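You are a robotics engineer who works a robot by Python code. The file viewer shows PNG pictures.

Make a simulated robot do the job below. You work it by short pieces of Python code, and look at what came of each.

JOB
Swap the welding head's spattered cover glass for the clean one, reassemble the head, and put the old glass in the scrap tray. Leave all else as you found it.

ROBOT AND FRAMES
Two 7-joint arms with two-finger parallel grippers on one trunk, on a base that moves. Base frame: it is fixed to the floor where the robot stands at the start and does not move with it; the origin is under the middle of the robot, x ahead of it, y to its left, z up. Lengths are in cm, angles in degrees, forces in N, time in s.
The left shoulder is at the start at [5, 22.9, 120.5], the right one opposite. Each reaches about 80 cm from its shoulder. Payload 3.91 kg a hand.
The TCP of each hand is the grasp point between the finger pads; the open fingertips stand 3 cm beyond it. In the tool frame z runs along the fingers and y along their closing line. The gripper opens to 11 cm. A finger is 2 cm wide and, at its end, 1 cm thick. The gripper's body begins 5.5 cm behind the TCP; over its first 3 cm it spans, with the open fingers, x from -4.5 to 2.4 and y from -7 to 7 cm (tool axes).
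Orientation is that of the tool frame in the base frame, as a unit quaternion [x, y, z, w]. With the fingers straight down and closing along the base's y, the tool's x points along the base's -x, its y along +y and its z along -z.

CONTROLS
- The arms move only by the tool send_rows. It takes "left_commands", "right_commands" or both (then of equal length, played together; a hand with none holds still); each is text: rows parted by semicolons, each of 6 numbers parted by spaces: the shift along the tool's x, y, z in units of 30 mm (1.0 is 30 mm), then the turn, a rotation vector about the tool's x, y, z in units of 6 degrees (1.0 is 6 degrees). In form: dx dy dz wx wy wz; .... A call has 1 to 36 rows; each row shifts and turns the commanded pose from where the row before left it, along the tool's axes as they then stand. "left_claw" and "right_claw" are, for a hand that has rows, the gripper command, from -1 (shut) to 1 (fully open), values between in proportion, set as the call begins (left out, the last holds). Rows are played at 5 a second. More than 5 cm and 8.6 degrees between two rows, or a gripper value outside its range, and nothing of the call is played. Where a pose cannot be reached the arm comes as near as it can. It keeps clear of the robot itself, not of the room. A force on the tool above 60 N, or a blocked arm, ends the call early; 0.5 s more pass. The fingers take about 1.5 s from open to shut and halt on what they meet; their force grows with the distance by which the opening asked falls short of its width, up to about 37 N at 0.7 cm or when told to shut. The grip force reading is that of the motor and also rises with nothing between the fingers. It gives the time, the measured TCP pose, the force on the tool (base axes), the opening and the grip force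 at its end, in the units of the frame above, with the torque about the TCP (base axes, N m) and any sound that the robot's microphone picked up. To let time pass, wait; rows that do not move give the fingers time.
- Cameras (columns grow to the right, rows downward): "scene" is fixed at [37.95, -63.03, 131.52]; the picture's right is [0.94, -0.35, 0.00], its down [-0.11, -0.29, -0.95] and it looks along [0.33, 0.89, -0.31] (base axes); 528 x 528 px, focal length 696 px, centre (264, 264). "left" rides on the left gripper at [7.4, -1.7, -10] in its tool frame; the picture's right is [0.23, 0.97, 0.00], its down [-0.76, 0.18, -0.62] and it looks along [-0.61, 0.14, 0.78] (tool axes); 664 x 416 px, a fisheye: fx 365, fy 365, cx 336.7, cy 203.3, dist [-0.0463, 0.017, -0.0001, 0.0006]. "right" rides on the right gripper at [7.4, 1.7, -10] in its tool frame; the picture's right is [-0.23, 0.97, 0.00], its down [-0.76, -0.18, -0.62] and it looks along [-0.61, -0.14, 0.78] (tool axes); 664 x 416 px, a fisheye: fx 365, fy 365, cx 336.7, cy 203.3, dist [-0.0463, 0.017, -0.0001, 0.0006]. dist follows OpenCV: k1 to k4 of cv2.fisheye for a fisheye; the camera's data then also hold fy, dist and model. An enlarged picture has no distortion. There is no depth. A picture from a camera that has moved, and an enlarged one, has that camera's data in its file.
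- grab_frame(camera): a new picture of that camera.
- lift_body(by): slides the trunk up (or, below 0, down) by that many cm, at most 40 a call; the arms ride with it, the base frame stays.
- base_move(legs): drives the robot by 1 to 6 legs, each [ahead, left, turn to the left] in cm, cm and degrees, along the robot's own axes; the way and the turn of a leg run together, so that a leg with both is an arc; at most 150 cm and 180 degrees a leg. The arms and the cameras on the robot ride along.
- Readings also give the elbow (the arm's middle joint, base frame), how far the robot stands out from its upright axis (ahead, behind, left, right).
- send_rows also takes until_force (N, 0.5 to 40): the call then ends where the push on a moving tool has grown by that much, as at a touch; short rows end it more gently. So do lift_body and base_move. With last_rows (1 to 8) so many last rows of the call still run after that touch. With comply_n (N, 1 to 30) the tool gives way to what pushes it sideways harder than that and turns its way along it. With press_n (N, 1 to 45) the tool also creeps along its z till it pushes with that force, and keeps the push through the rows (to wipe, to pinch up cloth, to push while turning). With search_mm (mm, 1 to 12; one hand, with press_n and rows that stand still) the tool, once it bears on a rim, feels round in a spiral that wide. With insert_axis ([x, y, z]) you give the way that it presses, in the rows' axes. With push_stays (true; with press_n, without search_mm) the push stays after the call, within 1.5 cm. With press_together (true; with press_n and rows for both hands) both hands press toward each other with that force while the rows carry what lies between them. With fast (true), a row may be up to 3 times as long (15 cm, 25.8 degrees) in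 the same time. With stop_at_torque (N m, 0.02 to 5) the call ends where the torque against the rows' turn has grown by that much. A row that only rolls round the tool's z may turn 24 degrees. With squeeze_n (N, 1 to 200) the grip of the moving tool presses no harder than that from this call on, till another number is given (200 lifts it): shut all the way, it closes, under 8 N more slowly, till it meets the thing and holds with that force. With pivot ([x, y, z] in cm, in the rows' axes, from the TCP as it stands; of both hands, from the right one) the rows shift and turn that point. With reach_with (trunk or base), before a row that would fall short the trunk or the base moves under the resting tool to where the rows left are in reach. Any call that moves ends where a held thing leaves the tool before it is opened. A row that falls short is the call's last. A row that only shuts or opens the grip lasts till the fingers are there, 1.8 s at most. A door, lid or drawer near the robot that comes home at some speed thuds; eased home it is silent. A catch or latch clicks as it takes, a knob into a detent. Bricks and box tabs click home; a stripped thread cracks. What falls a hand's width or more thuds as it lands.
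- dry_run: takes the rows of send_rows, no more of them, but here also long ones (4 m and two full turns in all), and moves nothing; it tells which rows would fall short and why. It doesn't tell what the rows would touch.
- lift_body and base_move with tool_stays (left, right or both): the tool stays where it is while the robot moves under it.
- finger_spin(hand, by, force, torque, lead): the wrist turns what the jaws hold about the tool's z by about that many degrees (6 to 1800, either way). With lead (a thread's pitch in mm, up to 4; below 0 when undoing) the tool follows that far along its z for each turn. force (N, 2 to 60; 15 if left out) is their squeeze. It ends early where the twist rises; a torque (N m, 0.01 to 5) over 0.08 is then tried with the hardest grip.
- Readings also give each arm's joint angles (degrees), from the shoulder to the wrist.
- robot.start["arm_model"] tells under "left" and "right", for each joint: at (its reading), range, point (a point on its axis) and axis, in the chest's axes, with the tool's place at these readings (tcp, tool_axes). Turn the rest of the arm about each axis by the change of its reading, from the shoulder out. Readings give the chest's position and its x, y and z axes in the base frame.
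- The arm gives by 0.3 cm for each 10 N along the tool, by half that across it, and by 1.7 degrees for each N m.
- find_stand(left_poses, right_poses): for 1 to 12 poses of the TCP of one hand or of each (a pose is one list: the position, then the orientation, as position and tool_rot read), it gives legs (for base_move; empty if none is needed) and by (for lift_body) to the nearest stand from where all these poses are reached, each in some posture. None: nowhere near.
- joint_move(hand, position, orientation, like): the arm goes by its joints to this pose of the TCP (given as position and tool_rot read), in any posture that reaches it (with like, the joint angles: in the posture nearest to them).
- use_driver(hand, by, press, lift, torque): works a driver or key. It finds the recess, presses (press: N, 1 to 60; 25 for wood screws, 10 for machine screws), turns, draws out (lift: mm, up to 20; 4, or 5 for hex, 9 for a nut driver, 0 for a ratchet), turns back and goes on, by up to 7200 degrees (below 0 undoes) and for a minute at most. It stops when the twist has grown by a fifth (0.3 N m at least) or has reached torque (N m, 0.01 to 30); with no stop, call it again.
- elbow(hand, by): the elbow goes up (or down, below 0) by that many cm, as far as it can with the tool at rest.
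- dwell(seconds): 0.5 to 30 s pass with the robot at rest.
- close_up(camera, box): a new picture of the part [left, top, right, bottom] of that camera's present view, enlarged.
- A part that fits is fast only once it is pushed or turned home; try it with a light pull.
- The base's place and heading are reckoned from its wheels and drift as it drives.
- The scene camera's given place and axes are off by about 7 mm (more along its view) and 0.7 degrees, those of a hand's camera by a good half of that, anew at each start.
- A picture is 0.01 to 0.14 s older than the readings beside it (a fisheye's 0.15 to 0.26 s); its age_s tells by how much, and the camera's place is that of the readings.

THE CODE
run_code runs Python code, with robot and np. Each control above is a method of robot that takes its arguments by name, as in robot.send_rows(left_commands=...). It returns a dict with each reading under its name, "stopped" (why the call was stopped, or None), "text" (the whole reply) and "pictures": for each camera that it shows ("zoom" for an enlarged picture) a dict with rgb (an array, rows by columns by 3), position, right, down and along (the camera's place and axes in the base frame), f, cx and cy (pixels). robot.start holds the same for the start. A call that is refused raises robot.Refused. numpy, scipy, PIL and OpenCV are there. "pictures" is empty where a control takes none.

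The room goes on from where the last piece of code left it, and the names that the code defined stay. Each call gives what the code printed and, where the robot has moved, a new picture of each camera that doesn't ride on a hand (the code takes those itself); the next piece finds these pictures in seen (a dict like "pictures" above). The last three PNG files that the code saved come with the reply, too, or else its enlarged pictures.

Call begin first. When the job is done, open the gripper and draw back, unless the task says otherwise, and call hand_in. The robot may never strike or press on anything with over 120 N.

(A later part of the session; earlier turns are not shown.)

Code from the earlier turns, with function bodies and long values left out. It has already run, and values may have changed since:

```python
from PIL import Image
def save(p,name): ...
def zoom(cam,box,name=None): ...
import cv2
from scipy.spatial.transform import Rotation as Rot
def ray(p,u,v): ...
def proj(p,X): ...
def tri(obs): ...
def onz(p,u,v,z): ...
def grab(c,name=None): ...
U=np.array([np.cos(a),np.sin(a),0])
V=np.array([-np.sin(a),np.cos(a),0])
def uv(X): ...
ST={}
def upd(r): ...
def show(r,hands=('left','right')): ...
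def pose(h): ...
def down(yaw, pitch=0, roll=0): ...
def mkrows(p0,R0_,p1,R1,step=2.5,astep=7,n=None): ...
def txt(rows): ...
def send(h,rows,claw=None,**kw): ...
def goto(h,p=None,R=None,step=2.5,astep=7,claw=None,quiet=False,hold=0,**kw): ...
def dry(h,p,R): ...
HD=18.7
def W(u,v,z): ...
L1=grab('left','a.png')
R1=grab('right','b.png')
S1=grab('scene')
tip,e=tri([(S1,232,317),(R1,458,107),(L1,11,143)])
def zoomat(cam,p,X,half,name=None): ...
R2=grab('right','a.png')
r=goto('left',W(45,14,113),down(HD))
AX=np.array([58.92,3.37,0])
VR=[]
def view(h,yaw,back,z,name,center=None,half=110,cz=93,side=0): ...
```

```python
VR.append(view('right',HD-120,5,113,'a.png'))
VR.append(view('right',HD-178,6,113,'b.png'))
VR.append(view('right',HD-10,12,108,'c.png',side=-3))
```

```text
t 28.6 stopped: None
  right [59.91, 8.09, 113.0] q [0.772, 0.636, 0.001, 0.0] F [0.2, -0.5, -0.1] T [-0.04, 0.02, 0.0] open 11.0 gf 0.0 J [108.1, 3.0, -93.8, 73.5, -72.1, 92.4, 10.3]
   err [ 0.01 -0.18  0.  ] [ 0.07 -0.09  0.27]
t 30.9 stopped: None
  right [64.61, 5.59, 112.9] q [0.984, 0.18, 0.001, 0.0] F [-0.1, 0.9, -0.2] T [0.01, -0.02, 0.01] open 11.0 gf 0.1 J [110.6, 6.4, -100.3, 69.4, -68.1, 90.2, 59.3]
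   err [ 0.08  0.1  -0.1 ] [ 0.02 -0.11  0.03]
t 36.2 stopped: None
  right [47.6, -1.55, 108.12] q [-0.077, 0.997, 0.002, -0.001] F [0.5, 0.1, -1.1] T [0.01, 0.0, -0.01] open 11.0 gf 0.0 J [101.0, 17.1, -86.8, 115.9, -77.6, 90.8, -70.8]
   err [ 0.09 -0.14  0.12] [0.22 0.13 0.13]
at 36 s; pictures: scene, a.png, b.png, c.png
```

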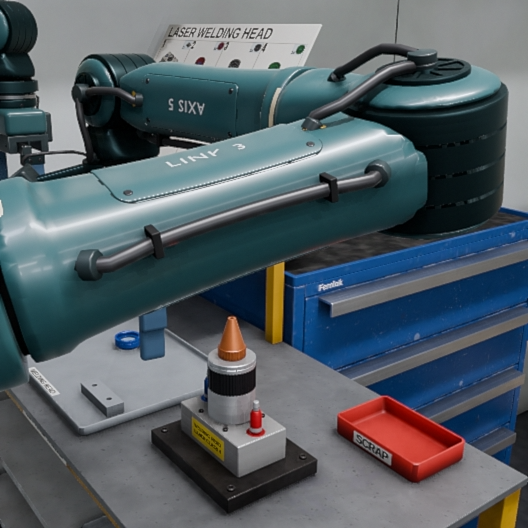

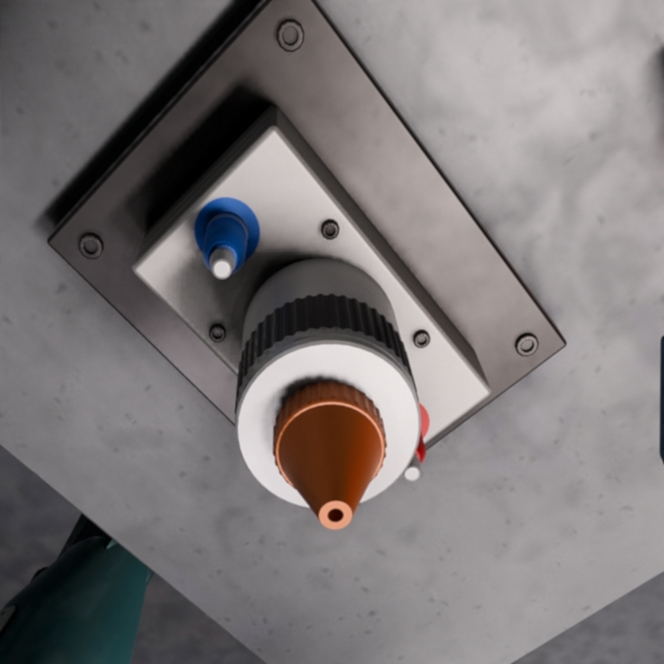

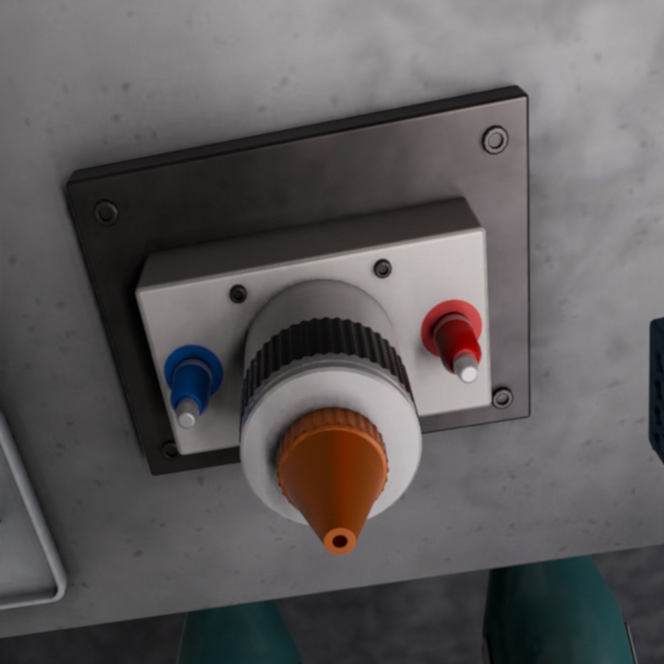

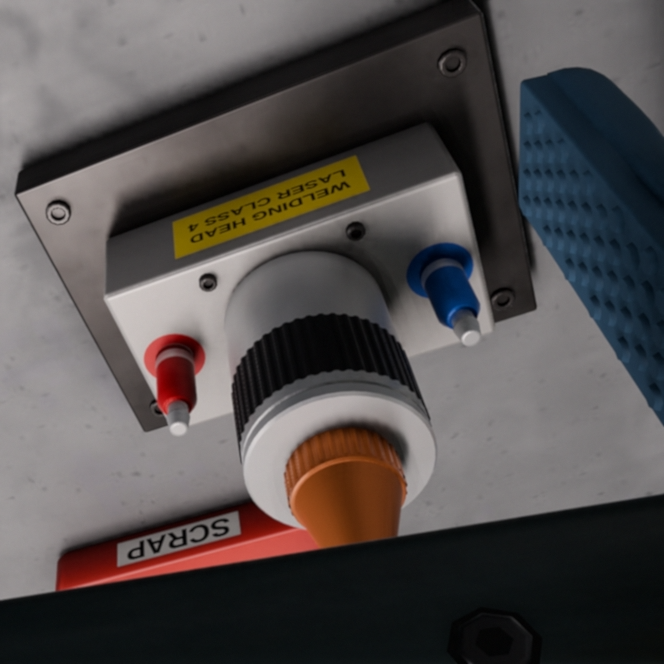

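```python
from scipy.optimize import least_squares
OBS_R=[
 {'P1':(102,221),'P2':(482,137),'P3':(499,383),'B1':(233,298.5),'B2':(374,270),'tip':(333.5,553),'red':(186,424.5),'blue':(459,373)},
 {'P1':(275,55),'P2':(519,330),'P4':(90,259),'B1':(321,241),'B2':(415,339),'B4':(215,342),'tip':(336.5,538),'red':(217,292)},
 {'P1':(145,422),'P2':(270,72),'P3':(523,192),'B1':(232,390),'B2':(284,265),'B3':(419,322),'tip':(339.5,542),'blue':(390,270)},
 {'P2':(91,246),'P3':(290,35),'P4':(527,345),'B2':(217,333),'B3':(330,229),'B4':(422,339),'tip':(335.5,515),'blue':(221,269),'red':(412,474)},
 {'P1':(502,398),'P3':(106,212),'P4':(496,140),'B3':(238,294),'B4':(383,269),'tip':(339.5,541),'blue':(186,420),'red':(468,374)},
 {'P1':(58,212),'P2':(452,62),'P3':(503,298),'B1':(208,283),'B2':(355,231),'red':(178,429),'blue':(471,338)}]
def corr(p,x,dx=None):
    # x: mount correction in camera axes (3 shift cm, 3 rotvec rad); dx: per-view correction in base axes
    q=dict(p);M=np.stack([p['right'],p['down'],p['along']],1).astype(float)
    uu,_,vv=np.linalg.svd(M);M=uu@vv
    pos=np.array(p['position'])+M@x[:3];M=M@Rot.from_rotvec(x[3:6]).as_matrix()
    if dx is not None:
        pos=pos+dx[:3];M=Rot.from_rotvec(dx[3:]).as_matrix()@M
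    q['position']=pos;q['right'],q['down'],q['along']=M.T
    return q
def bundle(sets,fixed=None):
    names=sorted({k for V_,O in sets for o in O for k in o})
    X0=[]
    for n in names:
        X0.append(tri([(p,*o[n]) for V_,O in sets for p,o in zip(V_,O) if n in o])[0])
    nv=sum(len(V_) for V_,O in sets);ns=len(sets)
    x0=np.concatenate([np.zeros(6*ns),np.zeros(6*nv),np.ravel(X0)])
    def res(x):
        X=dict(zip(names,x[6*ns+6*nv:].reshape(-1,3)));out=[];k=0
        for s,(V_,O) in enumerate(sets):
            m=x[6*s:6*s+6];out+=list(m[:3]/0.3)+list(m[3:]/np.radians(0.4))
            for p,o in zip(V_,O):
                dx=x[6*ns+6*k:6*ns+6*k+6];k+=1
                out+=list(dx[:3]/0.06)+list(dx[3:]/np.radians(0.12))
                q=corr(p,m,dx)
                for n,w in o.items(): out+=list((proj(q,X[n])[0]-w)/0.8)
        return np.array(out)
    s=least_squares(res,x0);x=s.x
    cov=np.linalg.inv(s.jac.T@s.jac);sd=np.sqrt(np.diag(cov))
    print('chi2',2*s.cost,'dof',len(s.fun)-len(x))
    for i in range(ns):print('mount',x[6*i:6*i+3],np.degrees(x[6*i+3:6*i+6]),'sd',sd[6*i:6*i+3],np.degrees(sd[6*i+3:6*i+6]))
    for k in range(nv):print(' view',k,x[6*ns+6*k:6*ns+6*k+3],np.degrees(x[6*ns+6*k+3:6*ns+6*k+6]))
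    X=dict(zip(names,x[6*ns+6*nv:].reshape(-1,3)))
    for j,n in enumerate(names):print(n,X[n],sd[6*ns+6*nv+3*j:6*ns+6*nv+3*j+3])
    return [x[6*i:6*i+6] for i in range(ns)],X,x[6*ns:6*ns+6*nv].reshape(-1,6)
(MR,),XF,DV=bundle([(VR,OBS_R)])
print(np.mean([XF[k] for k in ['B1','B2','B3','B4']],0),np.mean([XF[k] for k in ['P1','P2','P3','P4']],0),(XF['red']+XF['blue'])/2)
print(VR[0]['right'],VR[0]['position'],VR[0]['full']['position'],VR[0]['tcp'][0])
```

```text
chi2 271.03897443760985 dof 63
mount [0.02 0.18 0.13] [-0.55  0.    0.28] sd [0.1  0.23 0.26] [0.19 0.23 0.28]
 view 0 [-0.04 -0.02  0.07] [-0.15  0.07  0.24]
 view 1 [-0.05  0.06 -0.02] [ 0.3   0.16 -0.99]
 view 2 [-0.04 -0.06  0.04] [-0.07  0.06  0.43]
 view 3 [ 0.07 -0.    0.01] [ 0.04 -0.17  0.13]
 view 4 [ 0.02  0.04 -0.05] [ 0.01 -0.09  0.23]
 view 5 [ 0.04 -0.03 -0.05] [-0.17 -0.1  -0.07]
B1 [57.42  0.24 92.6 ] [0.05 0.05 0.46]
B2 [55.92  4.8  92.6 ] [0.05 0.05 0.46]
B3 [60.69  6.33 92.63] [0.06 0.06 0.46]
B4 [62.14  1.81 92.75] [0.06 0.05 0.46]
P1 [56.59 -4.63 88.93] [0.06 0.09 0.5 ]
P2 [52.4   8.25 88.76] [0.09 0.09 0.5 ]
P3 [61.53 11.18 88.87] [0.08 0.11 0.51]
P4 [65.63 -1.6  89.2 ] [0.1  0.08 0.5 ]
blue [57.67  7.57 95.99] [0.05 0.07 0.43]
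red [60.43 -0.97 96.07] [0.05 0.05 0.43]
tip [ 59.05   3.32 103.87] [0.04 0.04 0.37]
[59.04  3.3  92.64] [59.04  3.3  88.94] [59.05  3.3  96.03]
[-0.1   0.99 -0.  ] [ 43.72   0.1  122.98] [ 43.72   0.1  122.98] [ 51.08   0.81 113.01]
at 36 s; pictures: none, as the robot has not moved
```

```python
AX=np.array([59.04,3.30,0])
r=goto('right',W(50,-36,113),down(HD))
ZS=zoom('scene',[140,310,340,510],'s.png')
VL=[]
VL.append(view('left',HD,8,113,'a.png'))
VL.append(view('left',HD-50,8,112,'b.png'))
VL.append(view('left',HD+60,6,113,'c.png'))
```

```text
t 38.6 stopped: None
  right [58.61, -18.8, 113.21] q [-0.162, 0.987, 0.0, 0.002] F [-0.1, 0.0, -0.3] T [0.01, 0.02, -0.04] open 11.0 gf 0.0 J [101.9, 53.5, -79.9, 120.4, -73.9, 103.1, -110.3]
   err [-0.    0.19  0.21] [ 0.04 -0.23 -0.06]
t 41.5 stopped: None
  left [51.55, 0.7, 112.85] q [-0.163, 0.987, -0.001, 0.0] F [-0.2, 1.0, -0.5] T [0.01, -0.04, -0.01] open 10.97 gf 0.1 J [107.8, 18.0, -87.3, 105.8, -71.4, 93.1, -91.5]
   err [ 0.09 -0.04 -0.15] [-0.11 -0.02  0.06]
t 43.5 stopped: None
  left [52.03, 7.36, 111.95] q [0.27, 0.963, 0.002, 0.002] F [-0.2, 1.0, -0.5] T [0.01, 0.02, -0.02] open 10.97 gf 0.0 J [101.7, 28.3, -84.0, 108.5, -76.9, 97.5, -148.6]
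   err [-0.17 -0.1  -0.05] [ 0.16 -0.28 -0.02]
t 47.1 stopped: None
  left [57.98, -2.61, 113.03] q [-0.636, 0.772, 0.003, 0.0] F [0.1, 0.1, -0.2] T [0.01, 0.02, 0.0] open 10.97 gf 0.0 J [110.4, 6.7, -93.0, 86.9, -69.7, 90.9, -40.0]
   err [ 0.12 -0.03  0.03] [0.27 0.22 0.27]
at 47 s; pictures: scene, a.png, b.png, c.png
```

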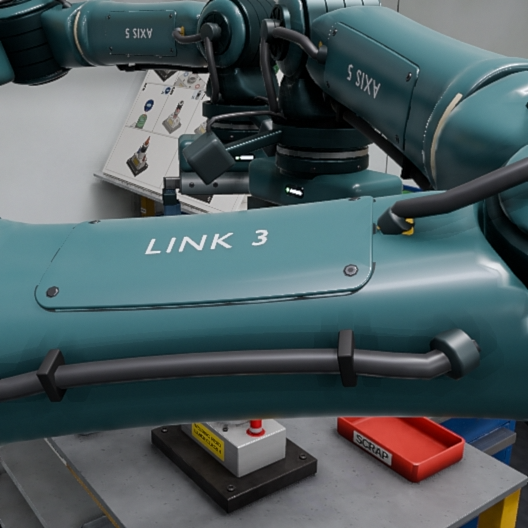

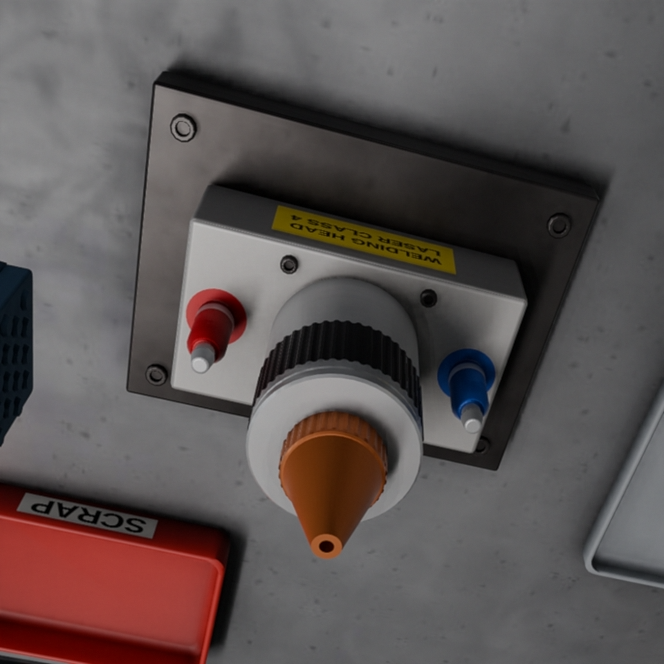

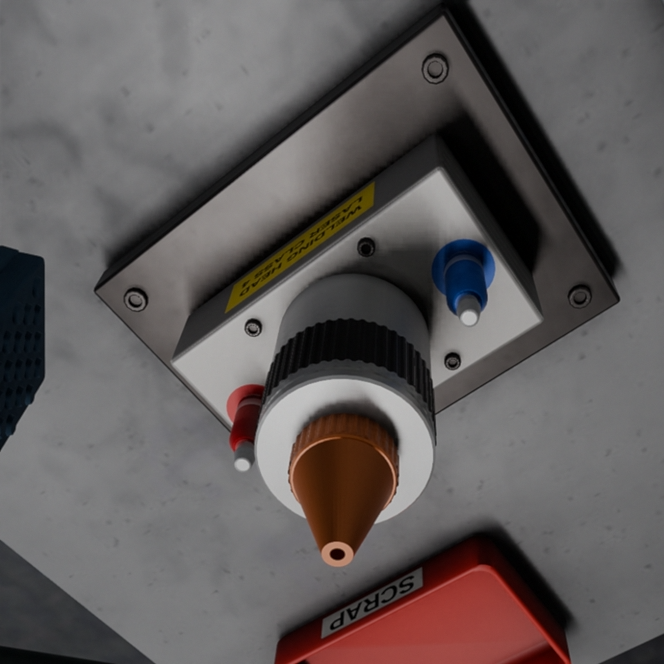

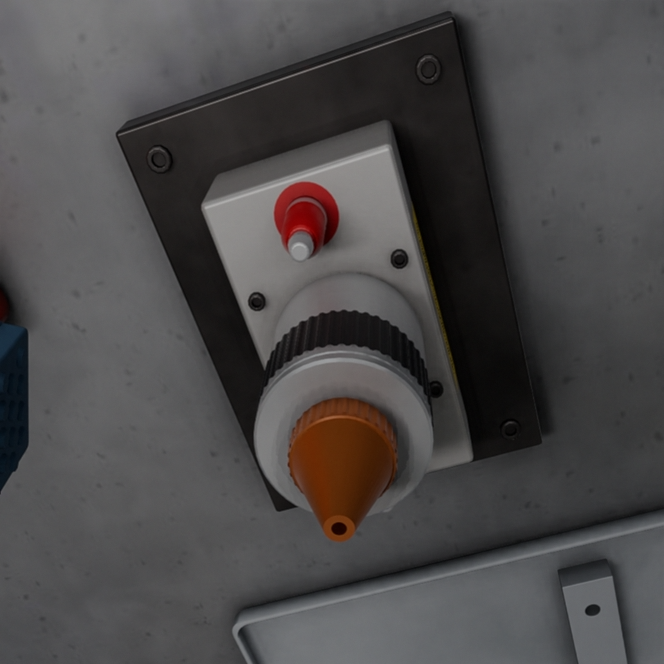

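```python
VL.append(view('left',HD+125,5,113,'a.png'))
r=goto('left',AX-12*U+[0,0,112],down(HD))
print(dry('left',AX-11*U+[0,0,100],down(HD-20,40)))
```

```text
t 49.6 stopped: None
  left [63.27, 0.2, 113.06] q [0.949, -0.315, 0.002, 0.003] F [0.6, -0.1, 0.3] T [-0.02, -0.02, -0.03] open 10.97 gf 0.0 J [113.0, 4.8, -100.7, 74.5, -65.5, 88.0, 11.6]
   err [ 0.2  -0.14  0.06] [-0.4  -0.11 -0.42]
t 53.7 stopped: None
  left [47.39, -0.2, 111.92] q [-0.162, 0.987, 0.001, -0.001] F [1.3, 0.0, 1.2] T [0.03, 0.01, -0.01] open 10.97 gf 0.1 J [107.0, 19.0, -85.7, 114.6, -71.2, 92.3, -83.6]
   err [-0.22  0.17 -0.08] [ 0.09  0.13 -0.06]
every row is in reach
at 54 s; pictures: scene, a.png
```

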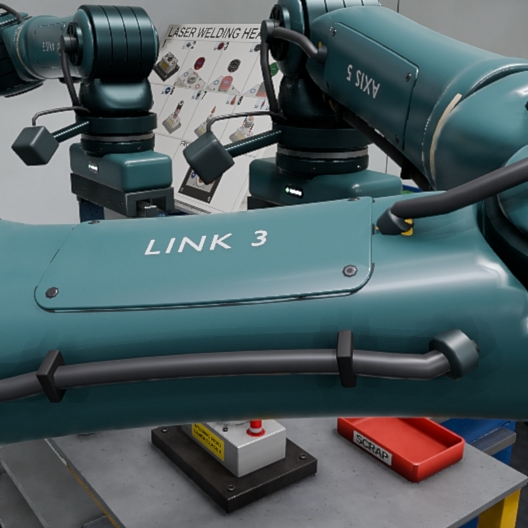

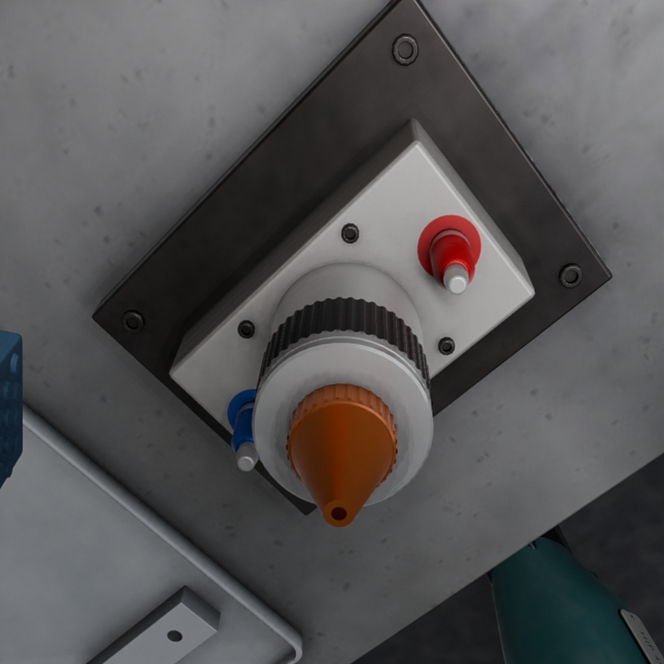

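```python
r=goto('left',AX-11*U+[0,0,100],down(HD-10,40))
p=grab('left','a.png');zp=zoomat('left',p,AX+[0,0,95],130,'b.png');zp['full']=p;VL.append(zp)
```

```text
t 55.3 stopped: None
  left [48.71, 0.12, 100.03] q [-0.071, 0.936, 0.025, 0.344] F [-0.3, 0.7, -0.4] T [0.01, 0.01, 0.0] open 10.97 gf 0.0 J [101.6, 11.5, -112.1, 136.9, -132.9, 88.0, -58.0]
   err [0.14 0.18 0.03] [-0.06 -0.36 -0.07]
at 55 s; pictures: scene, a.png, b.png
```

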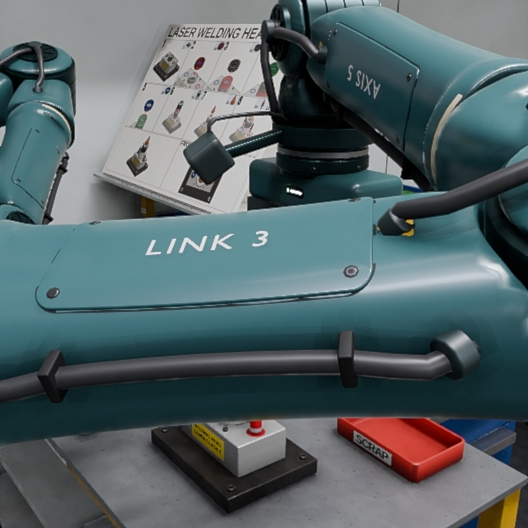

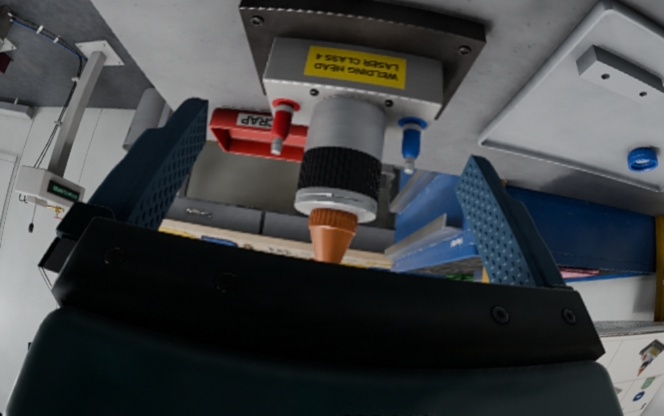

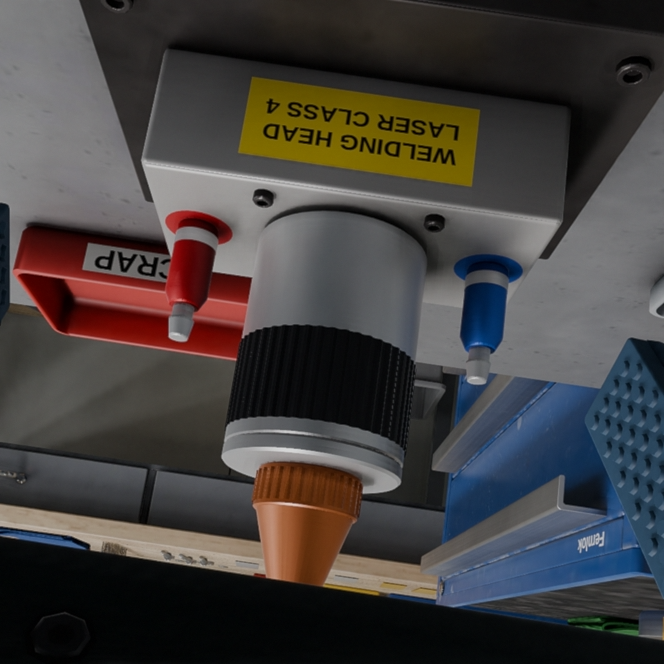

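```python
OBS_L=[
 {'P1':(182.5,127),'P2':(560,225),'P4':(156,375),'B1':(289,264),'B2':(429,298),'tip':(326.5,546),'red':(201,365),'blue':(473,424)},
 {'P1':(135,299),'P2':(435,68),'P3':(580,297),'B1':(253,327),'B2':(366,247),'B3':(453,361),'tip':(337.5,554),'red':(242,464),'blue':(469,317)},
 {'P1':(428,69),'P2':(511,429),'P4':(159,159),'B1':(400,258),'B2':(435,389),'B4':(257,301),'tip':(339,528),'red':(300,252)},
 {'P1':(571,275),'P3':(133,321),'P4':(405,49),'B1':(447,346),'B3':(246,329),'B4':(350,233),'tip':(338.5,513),'red':(457,285),'blue':(246,464)},
 {'P2':(634,72),'B1':(263,200),'B2':(434,224),'red':(178,337),'blue':(476,380)}]
import inspect
def bundle(sets):
    names=sorted({k for V_,O in sets for o in O for k in o})
    X0=[tri([(p,*o[n]) for V_,O in sets for p,o in zip(V_,O) if n in o])[0] for n in names]
    nv=sum(len(V_) for V_,O in sets);ns=len(sets)
    x0=np.concatenate([np.zeros(6*ns),np.zeros(6*nv),np.ravel(X0)])
    def res(x):
        X=dict(zip(names,x[6*ns+6*nv:].reshape(-1,3)));out=[];k=0
        for s,(V_,O) in enumerate(sets):
            m=x[6*s:6*s+6];out+=list(m[:3]/0.3)+list(m[3:]/np.radians(0.4))
            for p,o in zip(V_,O):
                dx=x[6*ns+6*k:6*ns+6*k+6];k+=1
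                out+=list(dx[:3]/0.08)+list(dx[3:]/np.radians(0.25))
                q=corr(p,m,dx)
                for n,w in o.items(): out+=list((proj(q,X[n])[0]-w)/0.7)
        return np.array(out)
    s=least_squares(res,x0);x=s.x
    cov=np.linalg.inv(s.jac.T@s.jac);sd=np.sqrt(np.diag(cov))
    print('chi2',2*s.cost,'dof',len(s.fun)-len(x))
    for i in range(ns):print('mount',x[6*i:6*i+3],np.degrees(x[6*i+3:6*i+6]),'sd',sd[6*i:6*i+3],np.degrees(sd[6*i+3:6*i+6]))
    for k in range(nv):print(' view',k,x[6*ns+6*k:6*ns+6*k+3],np.degrees(x[6*ns+6*k+3:6*ns+6*k+6]))
    X=dict(zip(names,x[6*ns+6*nv:].reshape(-1,3)))
    for j,n in enumerate(names):print(n,X[n],sd[6*ns+6*nv+3*j:6*ns+6*nv+3*j+3])
    return [x[6*i:6*i+6] for i in range(ns)],X,x[6*ns:6*ns+6*nv].reshape(-1,6)
(MR,ML),XF,DV=bundle([(VR,OBS_R),(VL,OBS_L)])
print(np.mean([XF[k] for k in ['B1','B2','B3','B4']],0),np.mean([XF[k] for k in ['P1','P2','P3','P4']],0),(XF['red']+XF['blue'])/2)
AX=np.array([*XF['tip'][:2],0])
q=corr(VL[4],ML,DV[-1])
def rz(q,u,v,c=None):
    # radius & height of closest approach of the ray to the vertical axis
    c=AX if c is None else c
    o,d=ray(q,u,v);t=-((o-c)[:2]@d[:2])/(d[:2]@d[:2]);X=o+t*d
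    return np.linalg.norm((X-c)[:2]),X[2]
def front(q,u,v,R_,c=None):
    c=AX if c is None else c
    o,d=ray(q,u,v);oo=(o-c)[:2];A_=d[:2]@d[:2];B_=2*oo@d[:2];C_=oo@oo-R_**2
    t=(-B_-np.sqrt(B_*B_-4*A_*C_))/(2*A_);return (o+t*d)[2]
for n,u,v in [('barrel l',251,290),('barrel r',422,300),('knurl l',232,390),('knurl r',413,400),('top l',222,455),('top r',402,478),('noz l',253,490),('noz r',361,500)]:print(n,rz(q,u,v))
for n,u,v,R_ in [('bottom',341,209,2.4),('knurl bot',325,326,2.45),('knurl top',315,417,2.45),('top',311,447,2.3),('noz bot',309,463,1.35)]:print(n,front(q,u,v,R_))
```

```text
chi2 199.07947866534886 dof 141
mount [0.06 0.18 0.21] [-0.16 -0.11  0.37] sd [0.08 0.11 0.18] [0.15 0.18 0.21]
mount [-0.27  0.42 -0.13] [ 0.    0.16 -0.  ] sd [0.08 0.12 0.17] [0.16 0.19 0.2 ]
 view 0 [ 0.02 -0.07  0.08] [-0.12  0.03  0.3 ]
 view 1 [-0.17  0.04 -0.01] [ 0.35  0.11 -1.9 ]
 view 2 [-0.04 -0.16  0.04] [-0.03 -0.03  0.8 ]
 view 3 [ 0.1  -0.03  0.01] [ 0.08 -0.22  0.33]
 view 4 [ 0.07  0.08 -0.02] [ 0.03 -0.2   0.5 ]
 view 5 [ 0.04  0.   -0.11] [-0.27 -0.14 -0.18]
 view 6 [-0.02  0.04 -0.05] [0.02 0.1  0.16]
 view 7 [-0.02 -0.04 -0.04] [-0.12  0.05  0.39]
 view 8 [-0.01  0.11  0.16] [ 0.02 -0.04 -0.57]
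 view 9 [ 0.1   0.02 -0.11] [ 0.06  0.01 -0.01]
 view 10 [-0.05  0.02  0.04] [0.1  0.05 0.18]
B1 [57.49  0.2  92.1 ] [0.05 0.05 0.21]
B2 [56.01  4.81 92.09] [0.05 0.05 0.21]
B3 [60.82  6.35 92.09] [0.06 0.06 0.21]
B4 [62.29  1.74 92.14] [0.06 0.05 0.21]
P1 [56.66 -4.74 88.29] [0.06 0.08 0.24]
P2 [52.44  8.31 88.25] [0.07 0.07 0.23]
P3 [61.69 11.27 88.23] [0.07 0.09 0.24]
P4 [65.85 -1.76 88.37] [0.09 0.07 0.24]
blue [57.75  7.59 95.57] [0.05 0.06 0.19]
red [60.54 -1.04 95.6 ] [0.05 0.06 0.19]
tip [ 59.16   3.28 103.59] [0.04 0.04 0.16]
[59.15  3.27 92.11] [59.16  3.27 88.28] [59.15  3.28 95.58]
barrel l (np.float64(2.5978309985918817), np.float64(93.89124877566614))
barrel r (np.float64(2.6013874486493913), np.float64(93.39059360486695))
knurl l (np.float64(2.6447794968714375), np.float64(97.07266217033242))
knurl r (np.float64(2.7086937384681264), np.float64(96.5574922611811))
top l (np.float64(2.6074617709781753), np.float64(99.03704501573776))
top r (np.float64(2.6749905420302023), np.float64(98.92254789780529))
noz l (np.float64(1.558426088628756), np.float64(99.8850045380447))
noz r (np.float64(1.5846583804247627), np.float64(99.70578291293728))
bottom 91.95342659444398
knurl bot 95.48271645399439
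knurl top 98.04760442965151
top 98.83709722374333
noz bot 99.09097490734254
at 55 s; pictures: none, as the robot has not moved
```

```python
AX=np.array([59.13,3.28,0])
def dirv(yaw): return np.array([np.cos(np.radians(yaw)),np.sin(np.radians(yaw)),0])
OBSP=AX-18*dirv(HD-45)+[0,0,101];OBSR=down(HD-45,45)
print(dry('left',OBSP,OBSR))
r=goto('left',OBSP,OBSR);print(uv(np.array(ST['left_elbow'])))
print(dry('right',AX+[0,0,111],down(HD-90)))
r=goto('right',AX+[0,0,111],down(HD-90))
upd(robot.dwell(seconds=0.5));show(ST)
save(grab('left'),'a.png');save(grab('right'),'b.png')
```

```text
left hand would fall short: row 2, 3, 4, 5 (row 2: joint 4 at its end (1 is at the shoulder); short by 2.2 cm and 6.0 degrees; the last pose is in reach with the trunk moved by -25.0 cm; with reach_with the robot looks for a place from which the rows are in reach)
t 56.2 stopped: None
  left [47.38, 2.72, 100.11] q [-0.003, 0.936, 0.001, 0.353] F [-0.4, 0.4, 0.2] T [0.01, 0.01, 0.0] open 10.97 gf 0.1 J [103.9, 20.7, -116.8, 143.8, -140.4, 81.1, -64.5]
   err [ 4.39 -8.54 -0.89] [ 0.82  3.62 26.65]
[ 46.42  16.48 126.56]
every row is in reach
t 59.3 stopped: None
  right [59.06, 3.17, 110.77] q [0.582, 0.813, 0.0, -0.002] F [-0.2, 0.3, 0.4] T [0.06, -0.02, 0.01] open 11.0 gf 0.1 J [104.4, 13.1, -91.4, 88.3, -75.8, 92.3, -14.6]
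   err [-0.07 -0.11 -0.23] [0.13 0.19 0.1 ]
t 59.8 stopped: None
  left [47.36, 2.73, 100.1] q [-0.003, 0.936, 0.0, 0.353] F [0.9, -0.8, 0.8] T [0.03, 0.01, 0.02] open 10.97 gf 0.0 J [104.4, 20.3, -117.5, 143.8, -140.7, 80.6, -63.8]
  right [59.06, 3.15, 110.79] q [0.58, 0.814, 0.001, -0.001] F [0.0, -0.6, -0.3] T [0.05, 0.01, 0.0] open 11.0 gf 0.0 J [104.4, 13.2, -91.4, 88.5, -75.8, 92.2, -14.7]
at 60 s; pictures: scene, a.png, b.png
```

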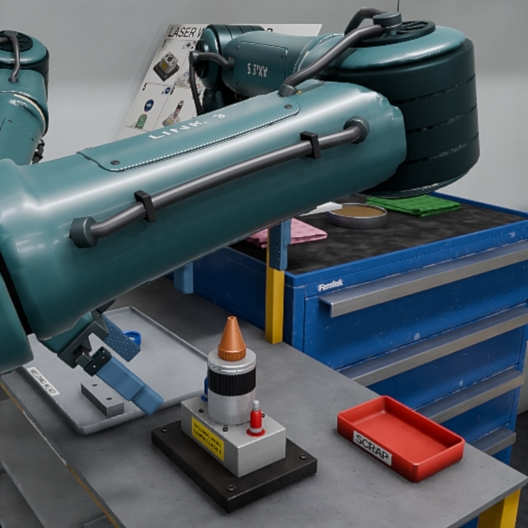

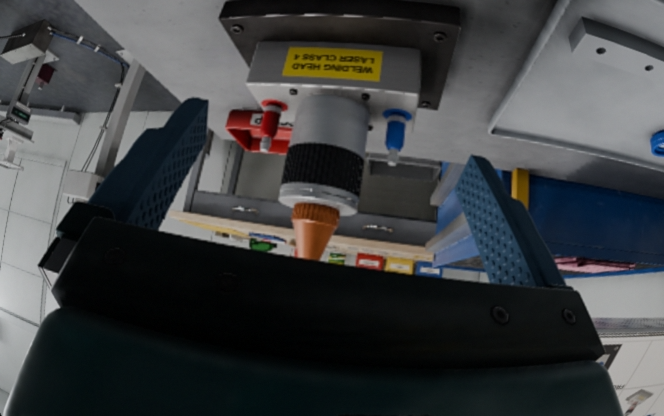

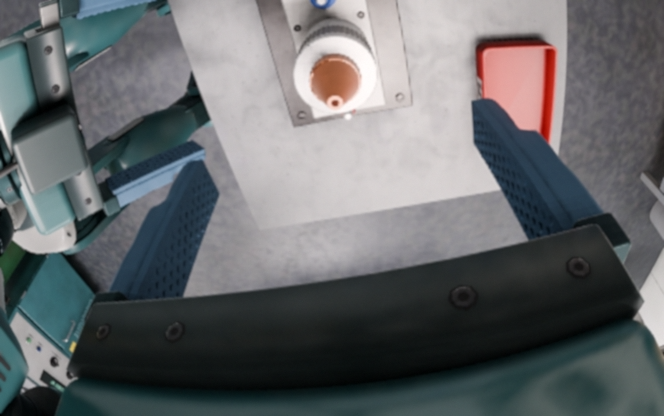

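```python
def drypath(h,wps):
    p0,R0_=pose(h);rows=[]
    for p,R in wps:
        rows+=mkrows(p0,R0_,p,R,5,8.5);p0,R0_=np.array(p),R
    return robot.dry_run(**{h+'_commands':txt(rows[:36])})['text']
wp1=(W(50,-4,103),down(HD-15,25))
for yaw in [-60,-70,-80]:
    print(yaw,drypath('left',[wp1,(AX-17*dirv(HD+yaw)+[0,0,101],down(HD+yaw,45))]))
```

```text
-60 every row is in reach
-70 left hand would fall short: row 8, 9 (row 8: joint 7 at its end (1 is at the shoulder); short by 0.3 cm and 3.0 degrees; another posture of the arm reaches the last pose; with reach_with the robot looks for a place from which the rows are in reach)
-80 left hand would fall short: row 8, 9, 10 (row 8: joint 7 at its end (1 is at the shoulder); short by 0.7 cm and 7.0 degrees; another posture of the arm reaches the last pose; with reach_with the robot looks for a place from which the rows are in reach)
at 60 s; pictures: scene
```

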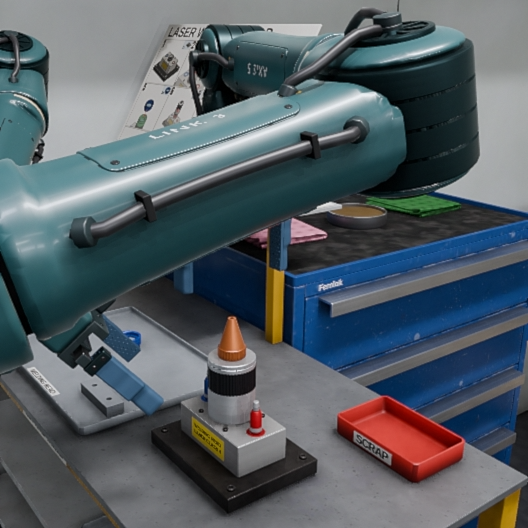

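```python
wp1=(W(47.5,-2,102),down(HD-15,25))
OBSP=AX-17*dirv(HD-58)+[0,0,101];OBSR=down(HD-58,45)
t=drypath('left',[wp1,(OBSP,OBSR)]);print(t)
if t.startswith('every'):
    goto('left',*wp1);goto('left',OBSP,OBSR)
    upd(robot.dwell(seconds=0.5));print(uv(np.array(ST['left_elbow'])))
    save(grab('left'),'a.png')
```

```text
left hand would fall short: row 1, 2, 4, 5, 6, 7, 8, 9 (row 1: joint 4 at its end (1 is at the shoulder); short by 2.4 cm and 4.0 degrees; another posture of the arm reaches the last pose; with reach_with the robot looks for a place from which the rows are in reach)
at 60 s; pictures: scene
```

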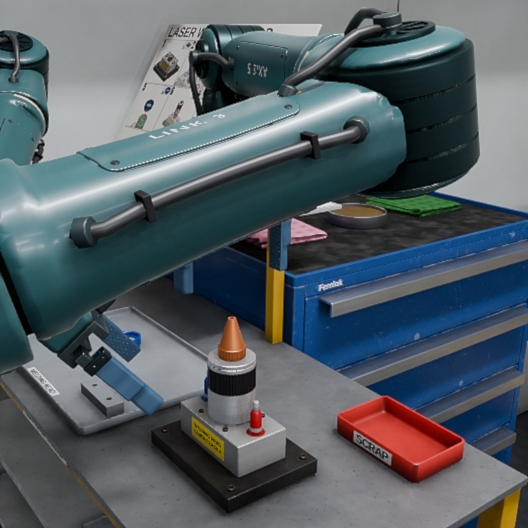

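```python
for wps in [[(W(50,-3,102),down(HD-15,20))],[(W(49,-6,101),down(HD-15,20)),(W(51,0,101),down(HD-45,25))]]:
  for yaw,dist in [(-60,17),(-60,16)]:
    OBSP=AX-dist*dirv(HD+yaw)+[0,0,101];OBSR=down(HD+yaw,45)
    t=drypath('left',wps+[(OBSP,OBSR)]);print(yaw,dist,t)
    if t.startswith('every'):break
  if t.startswith('every'):break
if t.startswith('every'):
    for w in wps:goto('left',*w)
    goto('left',OBSP,OBSR)
    upd(robot.dwell(seconds=0.5));print(uv(np.array(ST['left_elbow'])))
    save(grab('left'),'a.png')
```

```text
-60 17 every row is in reach
t 61.0 stopped: None
  left [48.6, 12.35, 102.19] q [-0.031, 0.985, 0.005, 0.171] F [-0.1, 0.0, -0.6] T [0.02, -0.03, -0.03] open 10.97 gf 0.0 J [115.7, 42.2, -118.1, 134.2, -103.6, 64.5, -101.2]
   err [ 0.08 -0.08  0.19] [-0.06  0.3  -0.1 ]
t 63.1 stopped: None
  left [46.42, 14.42, 101.08] q [0.325, 0.863, -0.135, 0.361] F [0.1, 0.0, -0.2] T [-0.01, 0.01, 0.0] open 10.97 gf 0.1 J [112.2, 73.1, -129.2, 138.9, -107.0, 28.4, -170.1]
   err [ 0.06 -0.08  0.08] [-0.17 -0.34  0.07]
[ 27.46  36.14 123.24]
at 64 s; pictures: scene, a.png
```

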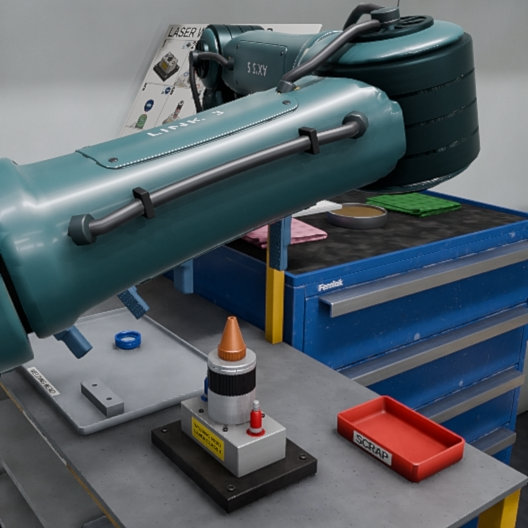

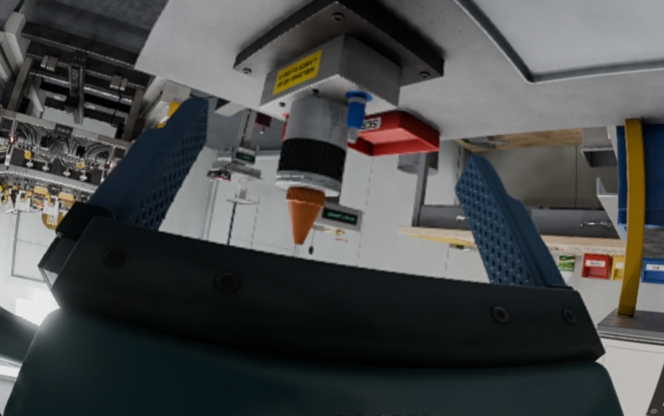

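```python
def cl(w): return w/5.5-1
def rel(h,d=(0,0,0),w=(0,0,0),n=1,hold=0,claw=None,**kw):
    # shift d (cm, base axes), turn w (deg, tool axes), in n rows
    R=pose(h)[1];rows=[];w=np.array(w,float)
    for i in range(n):
        rows.append(list(R.inv().apply(np.array(d,float)/n)/3)+list(w/n/6));R=R*Rot.from_rotvec(np.radians(w/n))
    r=send(h,rows+[[0]*6]*hold,claw,**kw);return r
def side(name='a.png',z=97,half=75):
    p=grab('left');zp=zoomat('left',p,AX+[0,0,z],half)
    Image.fromarray(zp['rgb'][::-1,::-1]).save(name);return zp
r=goto('right',AX+[0,0,104],down(HD-90),claw=cl(7),hold=2)
r=goto('right',AX+[0,0,100.2],down(HD-90),step=0.8,hold=3,until_force=5)
print(r['text'])
zp=side();save(grab('right'),'b.png')
```

```text
t 64.6 stopped: None
  right [58.81, 3.37, 103.93] q [0.584, 0.812, -0.001, -0.002] F [-0.7, -0.1, 0.6] T [-0.01, 0.01, 0.03] open 6.98 gf 0.1 J [98.9, 12.9, -96.3, 90.2, -81.0, 85.7, -13.0]
   err [-0.32  0.09 -0.07] [ 0.04  0.25 -0.15]
t 66.9 stopped: None
  right [59.45, 3.3, 100.15] q [0.585, 0.811, 0.0, 0.003] F [-0.6, -0.8, -0.7] T [0.03, -0.03, -0.01] open 6.98 gf 0.1 J [95.6, 12.7, -99.0, 90.0, -84.7, 82.4, -13.1]
   err [ 0.32  0.02 -0.05] [-0.2  -0.28 -0.31]
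time: 66.9
left_position: [46.4, 14.43, 101.1]
left_tool_rot: [0.325, 0.864, -0.134, 0.361]
left_contact_force: [0.2, 0.0, 0.2]
left_mean force: [0.22, 0.38, -0.01]
left_wrist_torque: [0.02, -0.02, 0.03]
left_opening: 10.97
left_grasp_force: 0.1
left_joint angles: [112.2, 73.1, -129.2, 139.0, -107.0, 28.6, -169.9]
left_elbow: [15.1, 42.8, 123.24]
right_position: [59.45, 3.3, 100.15]
right_tool_rot: [0.585, 0.811, 0.0, 0.003]
right_contact_force: [-0.6, -0.8, -0.7]
right_mean force: [0.1, 0.12, -0.28]
right_wrist_torque: [0.03, -0.03, -0.01]
right_opening: 6.98
right_grasp_force: 0.1
right_joint angles: [95.6, 12.7, -99.0, 90.0, -84.7, 82.4, -13.1]
right_elbow: [60.02, -26.43, 123.01]
right joints allow a turn about the tool's z of: [210.0, -150.0]
trunk travel left (down, up): [-42.4, 7.9]
robot x, y, heading: [17.58, -12.07, 18.6]
stands out: [50.1, 29.5, 58.7, 33.7]
chest position: [17.49, -11.64, 120.48]
chest axes: [[0.9461, 0.3239, 0.0], [-0.3239, 0.9461, 0.0], [0.0, 0.0, 1.0]]
at 67 s; pictures: scene, a.png, b.png
```

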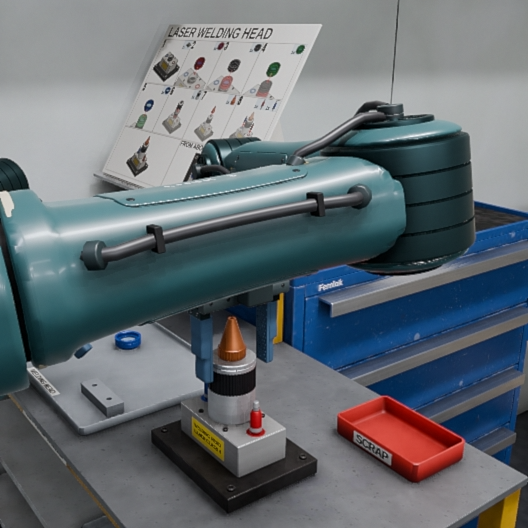

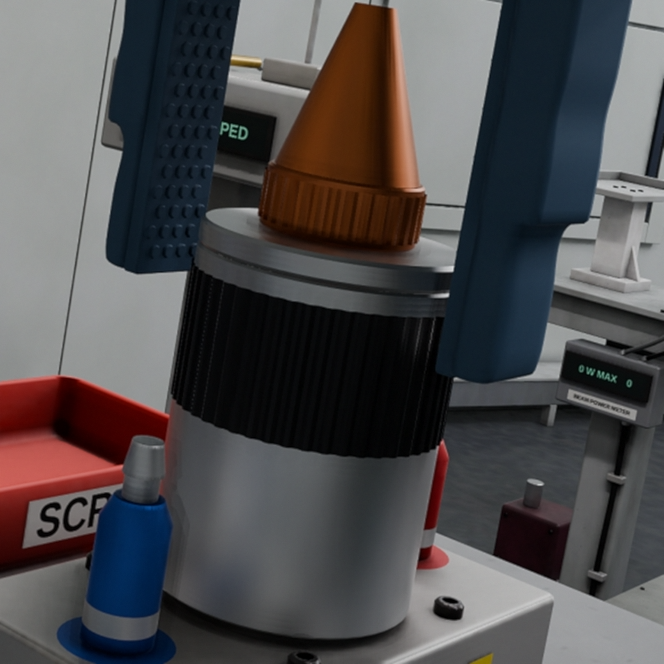

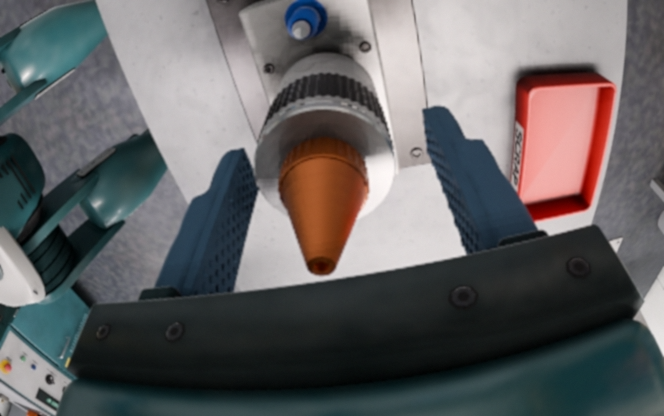

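```python
def gray(p): return cv2.cvtColor(p['rgb'],cv2.COLOR_RGB2GRAY).astype(np.float32)
def shift(a,b,box):
    l,t,r_,b_=box
    A=cv2.GaussianBlur(gray(a),(0,0),1.2)[t:b_,l:r_];B=cv2.GaussianBlur(gray(b),(0,0),1.2)[t:b_,l:r_]
    M=np.eye(2,3,dtype=np.float32)
    try: cc,M=cv2.findTransformECC(A,B,M,cv2.MOTION_TRANSLATION,(3,100,1e-6))
    except cv2.error: return None
    return M[:,2]
BOX=[230,0,430,280]
z0=zoom('right',BOX);P=[];Q=[]
for i in range(6):
    send('right',[[0,0,-0.3,0,0,0]]+[[0]*6]*2);p1=pose('right')
    send('right',[[0,0,0.3,0,0,0]]+[[0]*6]*4);p2=pose('right')
    z1=zoom('right',BOX)
    print(p1[0],p2[0],np.degrees((p2[1]*down(HD-90).inv()).as_rotvec()),shift(z0,z1,(200,400,460,660)),shift(z0,z1,(200,0,460,150)),ST['chest position'],ST['right_joint angles'])
print(z0['f'])
save(z1,'a.png')
```

```text
[ 59.57   3.29 101.05] [ 59.46   3.23 100.31] [-0.2  -0.28 -0.31] [-7.18 -1.81] [-5.3  -3.11] [17.49, -11.64, 120.48] [95.6, 12.8, -98.9, 89.9, -84.7, 82.6, -13.3]
[ 59.34   3.38 101.12] [ 59.48   3.35 100.43] [-0.2  -0.28 -0.31] [-1.26 -2.12] [-1.13 -1.69] [17.49, -11.64, 120.48] [95.5, 12.8, -98.8, 90.0, -84.8, 82.6, -13.1]
[ 59.26   3.31 101.01] [ 59.45   3.27 100.21] [-0.2  -0.28 -0.31] [-1.21 -0.95] [-0.88 -2.09] [17.49, -11.64, 120.48] [95.4, 12.8, -98.8, 90.1, -84.9, 82.6, -13.1]
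[ 59.13   3.13 101.1 ] [ 59.33   3.14 100.32] [-0.2  -0.28 -0.31] [13.25 -5.02] [ 9.03 -5.72] [17.49, -11.64, 120.48] [95.4, 13.0, -98.7, 90.7, -84.9, 82.7, -12.6]
[ 59.2    3.1  101.23] [ 59.23   3.08 100.33] [-0.2  -0.28 -0.31] [ 12.72 -11.15] [ 8.53 -7.23] [17.49, -11.64, 120.48] [95.5, 13.0, -98.6, 90.7, -84.9, 82.8, -12.7]
[ 59.21   3.32 101.13] [ 59.26   3.28 100.24] [-0.2  -0.28 -0.31] [12.45 -3.73] [8.37 0.81] [17.49, -11.64, 120.48] [95.4, 12.8, -98.5, 90.4, -85.0, 82.9, -12.7]
755.2
at 78 s; pictures: scene, a.png
```

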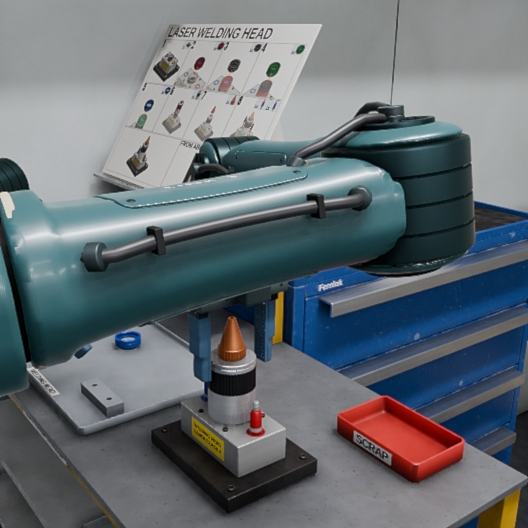

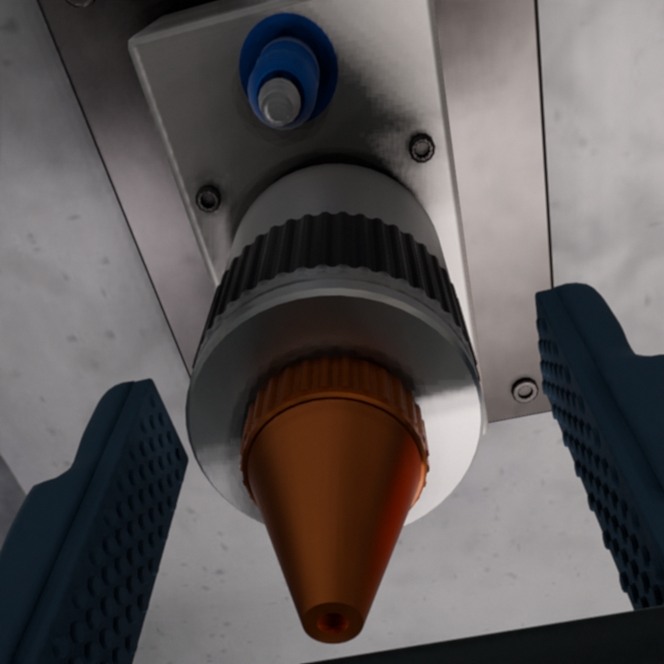

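```python
z0=zoom('right',BOX)
def tst(rows,label):
    send('right',rows);p2=pose('right');z1=zoom('right',BOX)
    print(label,uv(p2[0]-AX),shift(z0,z1,(200,400,460,660)),shift(z0,z1,(200,0,460,150)),ST['right_joint angles'])
for i in range(4): tst([[0]*6]*4,'zero')
for i in range(3): tst([[0,0.1/3,0,0,0,0]]+[[0]*6]*4,'+y')
for i in range(6): tst([[0,-0.1/3,0,0,0,0]]+[[0]*6]*4,'-y')
for i in range(3): tst([[0,0.1/3,0,0,0,0]]+[[0]*6]*4,'+y')
```

```text
zero [  0.13  -0.04 100.25] [ 0.23 -0.31] [ 0.18 -0.13] [95.4, 12.8, -98.5, 90.4, -85.0, 82.9, -12.7]
zero [  0.13  -0.04 100.25] [ 0.15 -0.37] [ 0.09 -0.23] [95.4, 12.8, -98.5, 90.4, -85.0, 82.9, -12.7]
zero [  0.13  -0.04 100.25] [ 0.19 -0.34] [ 0.14 -0.15] [95.4, 12.8, -98.5, 90.4, -85.0, 82.9, -12.7]
zero [  0.13  -0.04 100.25] [ 0.22 -0.34] [ 0.17 -0.18] [95.4, 12.8, -98.5, 90.4, -85.0, 82.9, -12.7]
+y [  0.25   0.12 100.41] [-8.48  1.57] [-5.87  1.73] [95.3, 12.7, -98.5, 90.0, -84.9, 82.9, -12.9]
+y [  0.33  -0.04 100.3 ] [-16.92   1.31] [-11.8   -1.72] [95.3, 12.8, -98.5, 89.9, -84.9, 82.9, -13.2]
+y [  0.47  -0.15 100.34] [-28.83   1.62] [-20.04  -7.1 ] [95.3, 12.9, -98.5, 89.7, -84.9, 82.9, -13.5]
-y [  0.38  -0.24 100.26] [-20.27  -0.32] [-14.4   -8.98] [95.3, 13.0, -98.5, 90.0, -85.0, 82.9, -13.2]
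-y [  0.29  -0.23 100.39] [-17.65  -2.66] [-12.64 -13.31] [95.4, 13.2, -98.5, 90.3, -85.0, 82.9, -13.2]
-y [  0.23  -0.15 100.39] [-5.97 -2.61] [-4.38 -8.65] [95.4, 13.1, -98.5, 90.5, -85.0, 82.9, -12.8]
-y [ -0.09  -0.19 100.42] [ 3.27 -4.72] [  1.99 -10.41] [95.4, 13.2, -98.5, 90.8, -85.0, 82.9, -12.6]
-y [ -0.12  -0.21 100.38] [ 8.6  -4.46] [ 5.77 -8.23] [95.4, 13.1, -98.5, 90.9, -85.0, 82.9, -12.4]
-y [ -0.16  -0.14 100.42] [17.57 -6.23] [ 11.62 -10.32] [95.4, 13.2, -98.5, 91.3, -85.0, 82.9, -12.2]
+y [ -0.16  -0.23 100.36] [ 8.95 -8.35] [  5.97 -13.13] [95.4, 13.3, -98.5, 91.1, -85.0, 82.9, -12.4]
+y [  0.07  -0.13 100.32] [ 0.43 -4.76] [  0.1  -11.03] [95.4, 13.2, -98.5, 90.8, -85.0, 82.9, -12.7]
+y [  0.06  -0.2  100.29] [-8.65  0.08] [-5.86 -8.2 ] [95.3, 13.1, -98.5, 90.4, -85.1, 82.8, -12.9]
at 95 s; pictures: scene, 161_zoom.png, 163_zoom.png, 165_zoom.png
```

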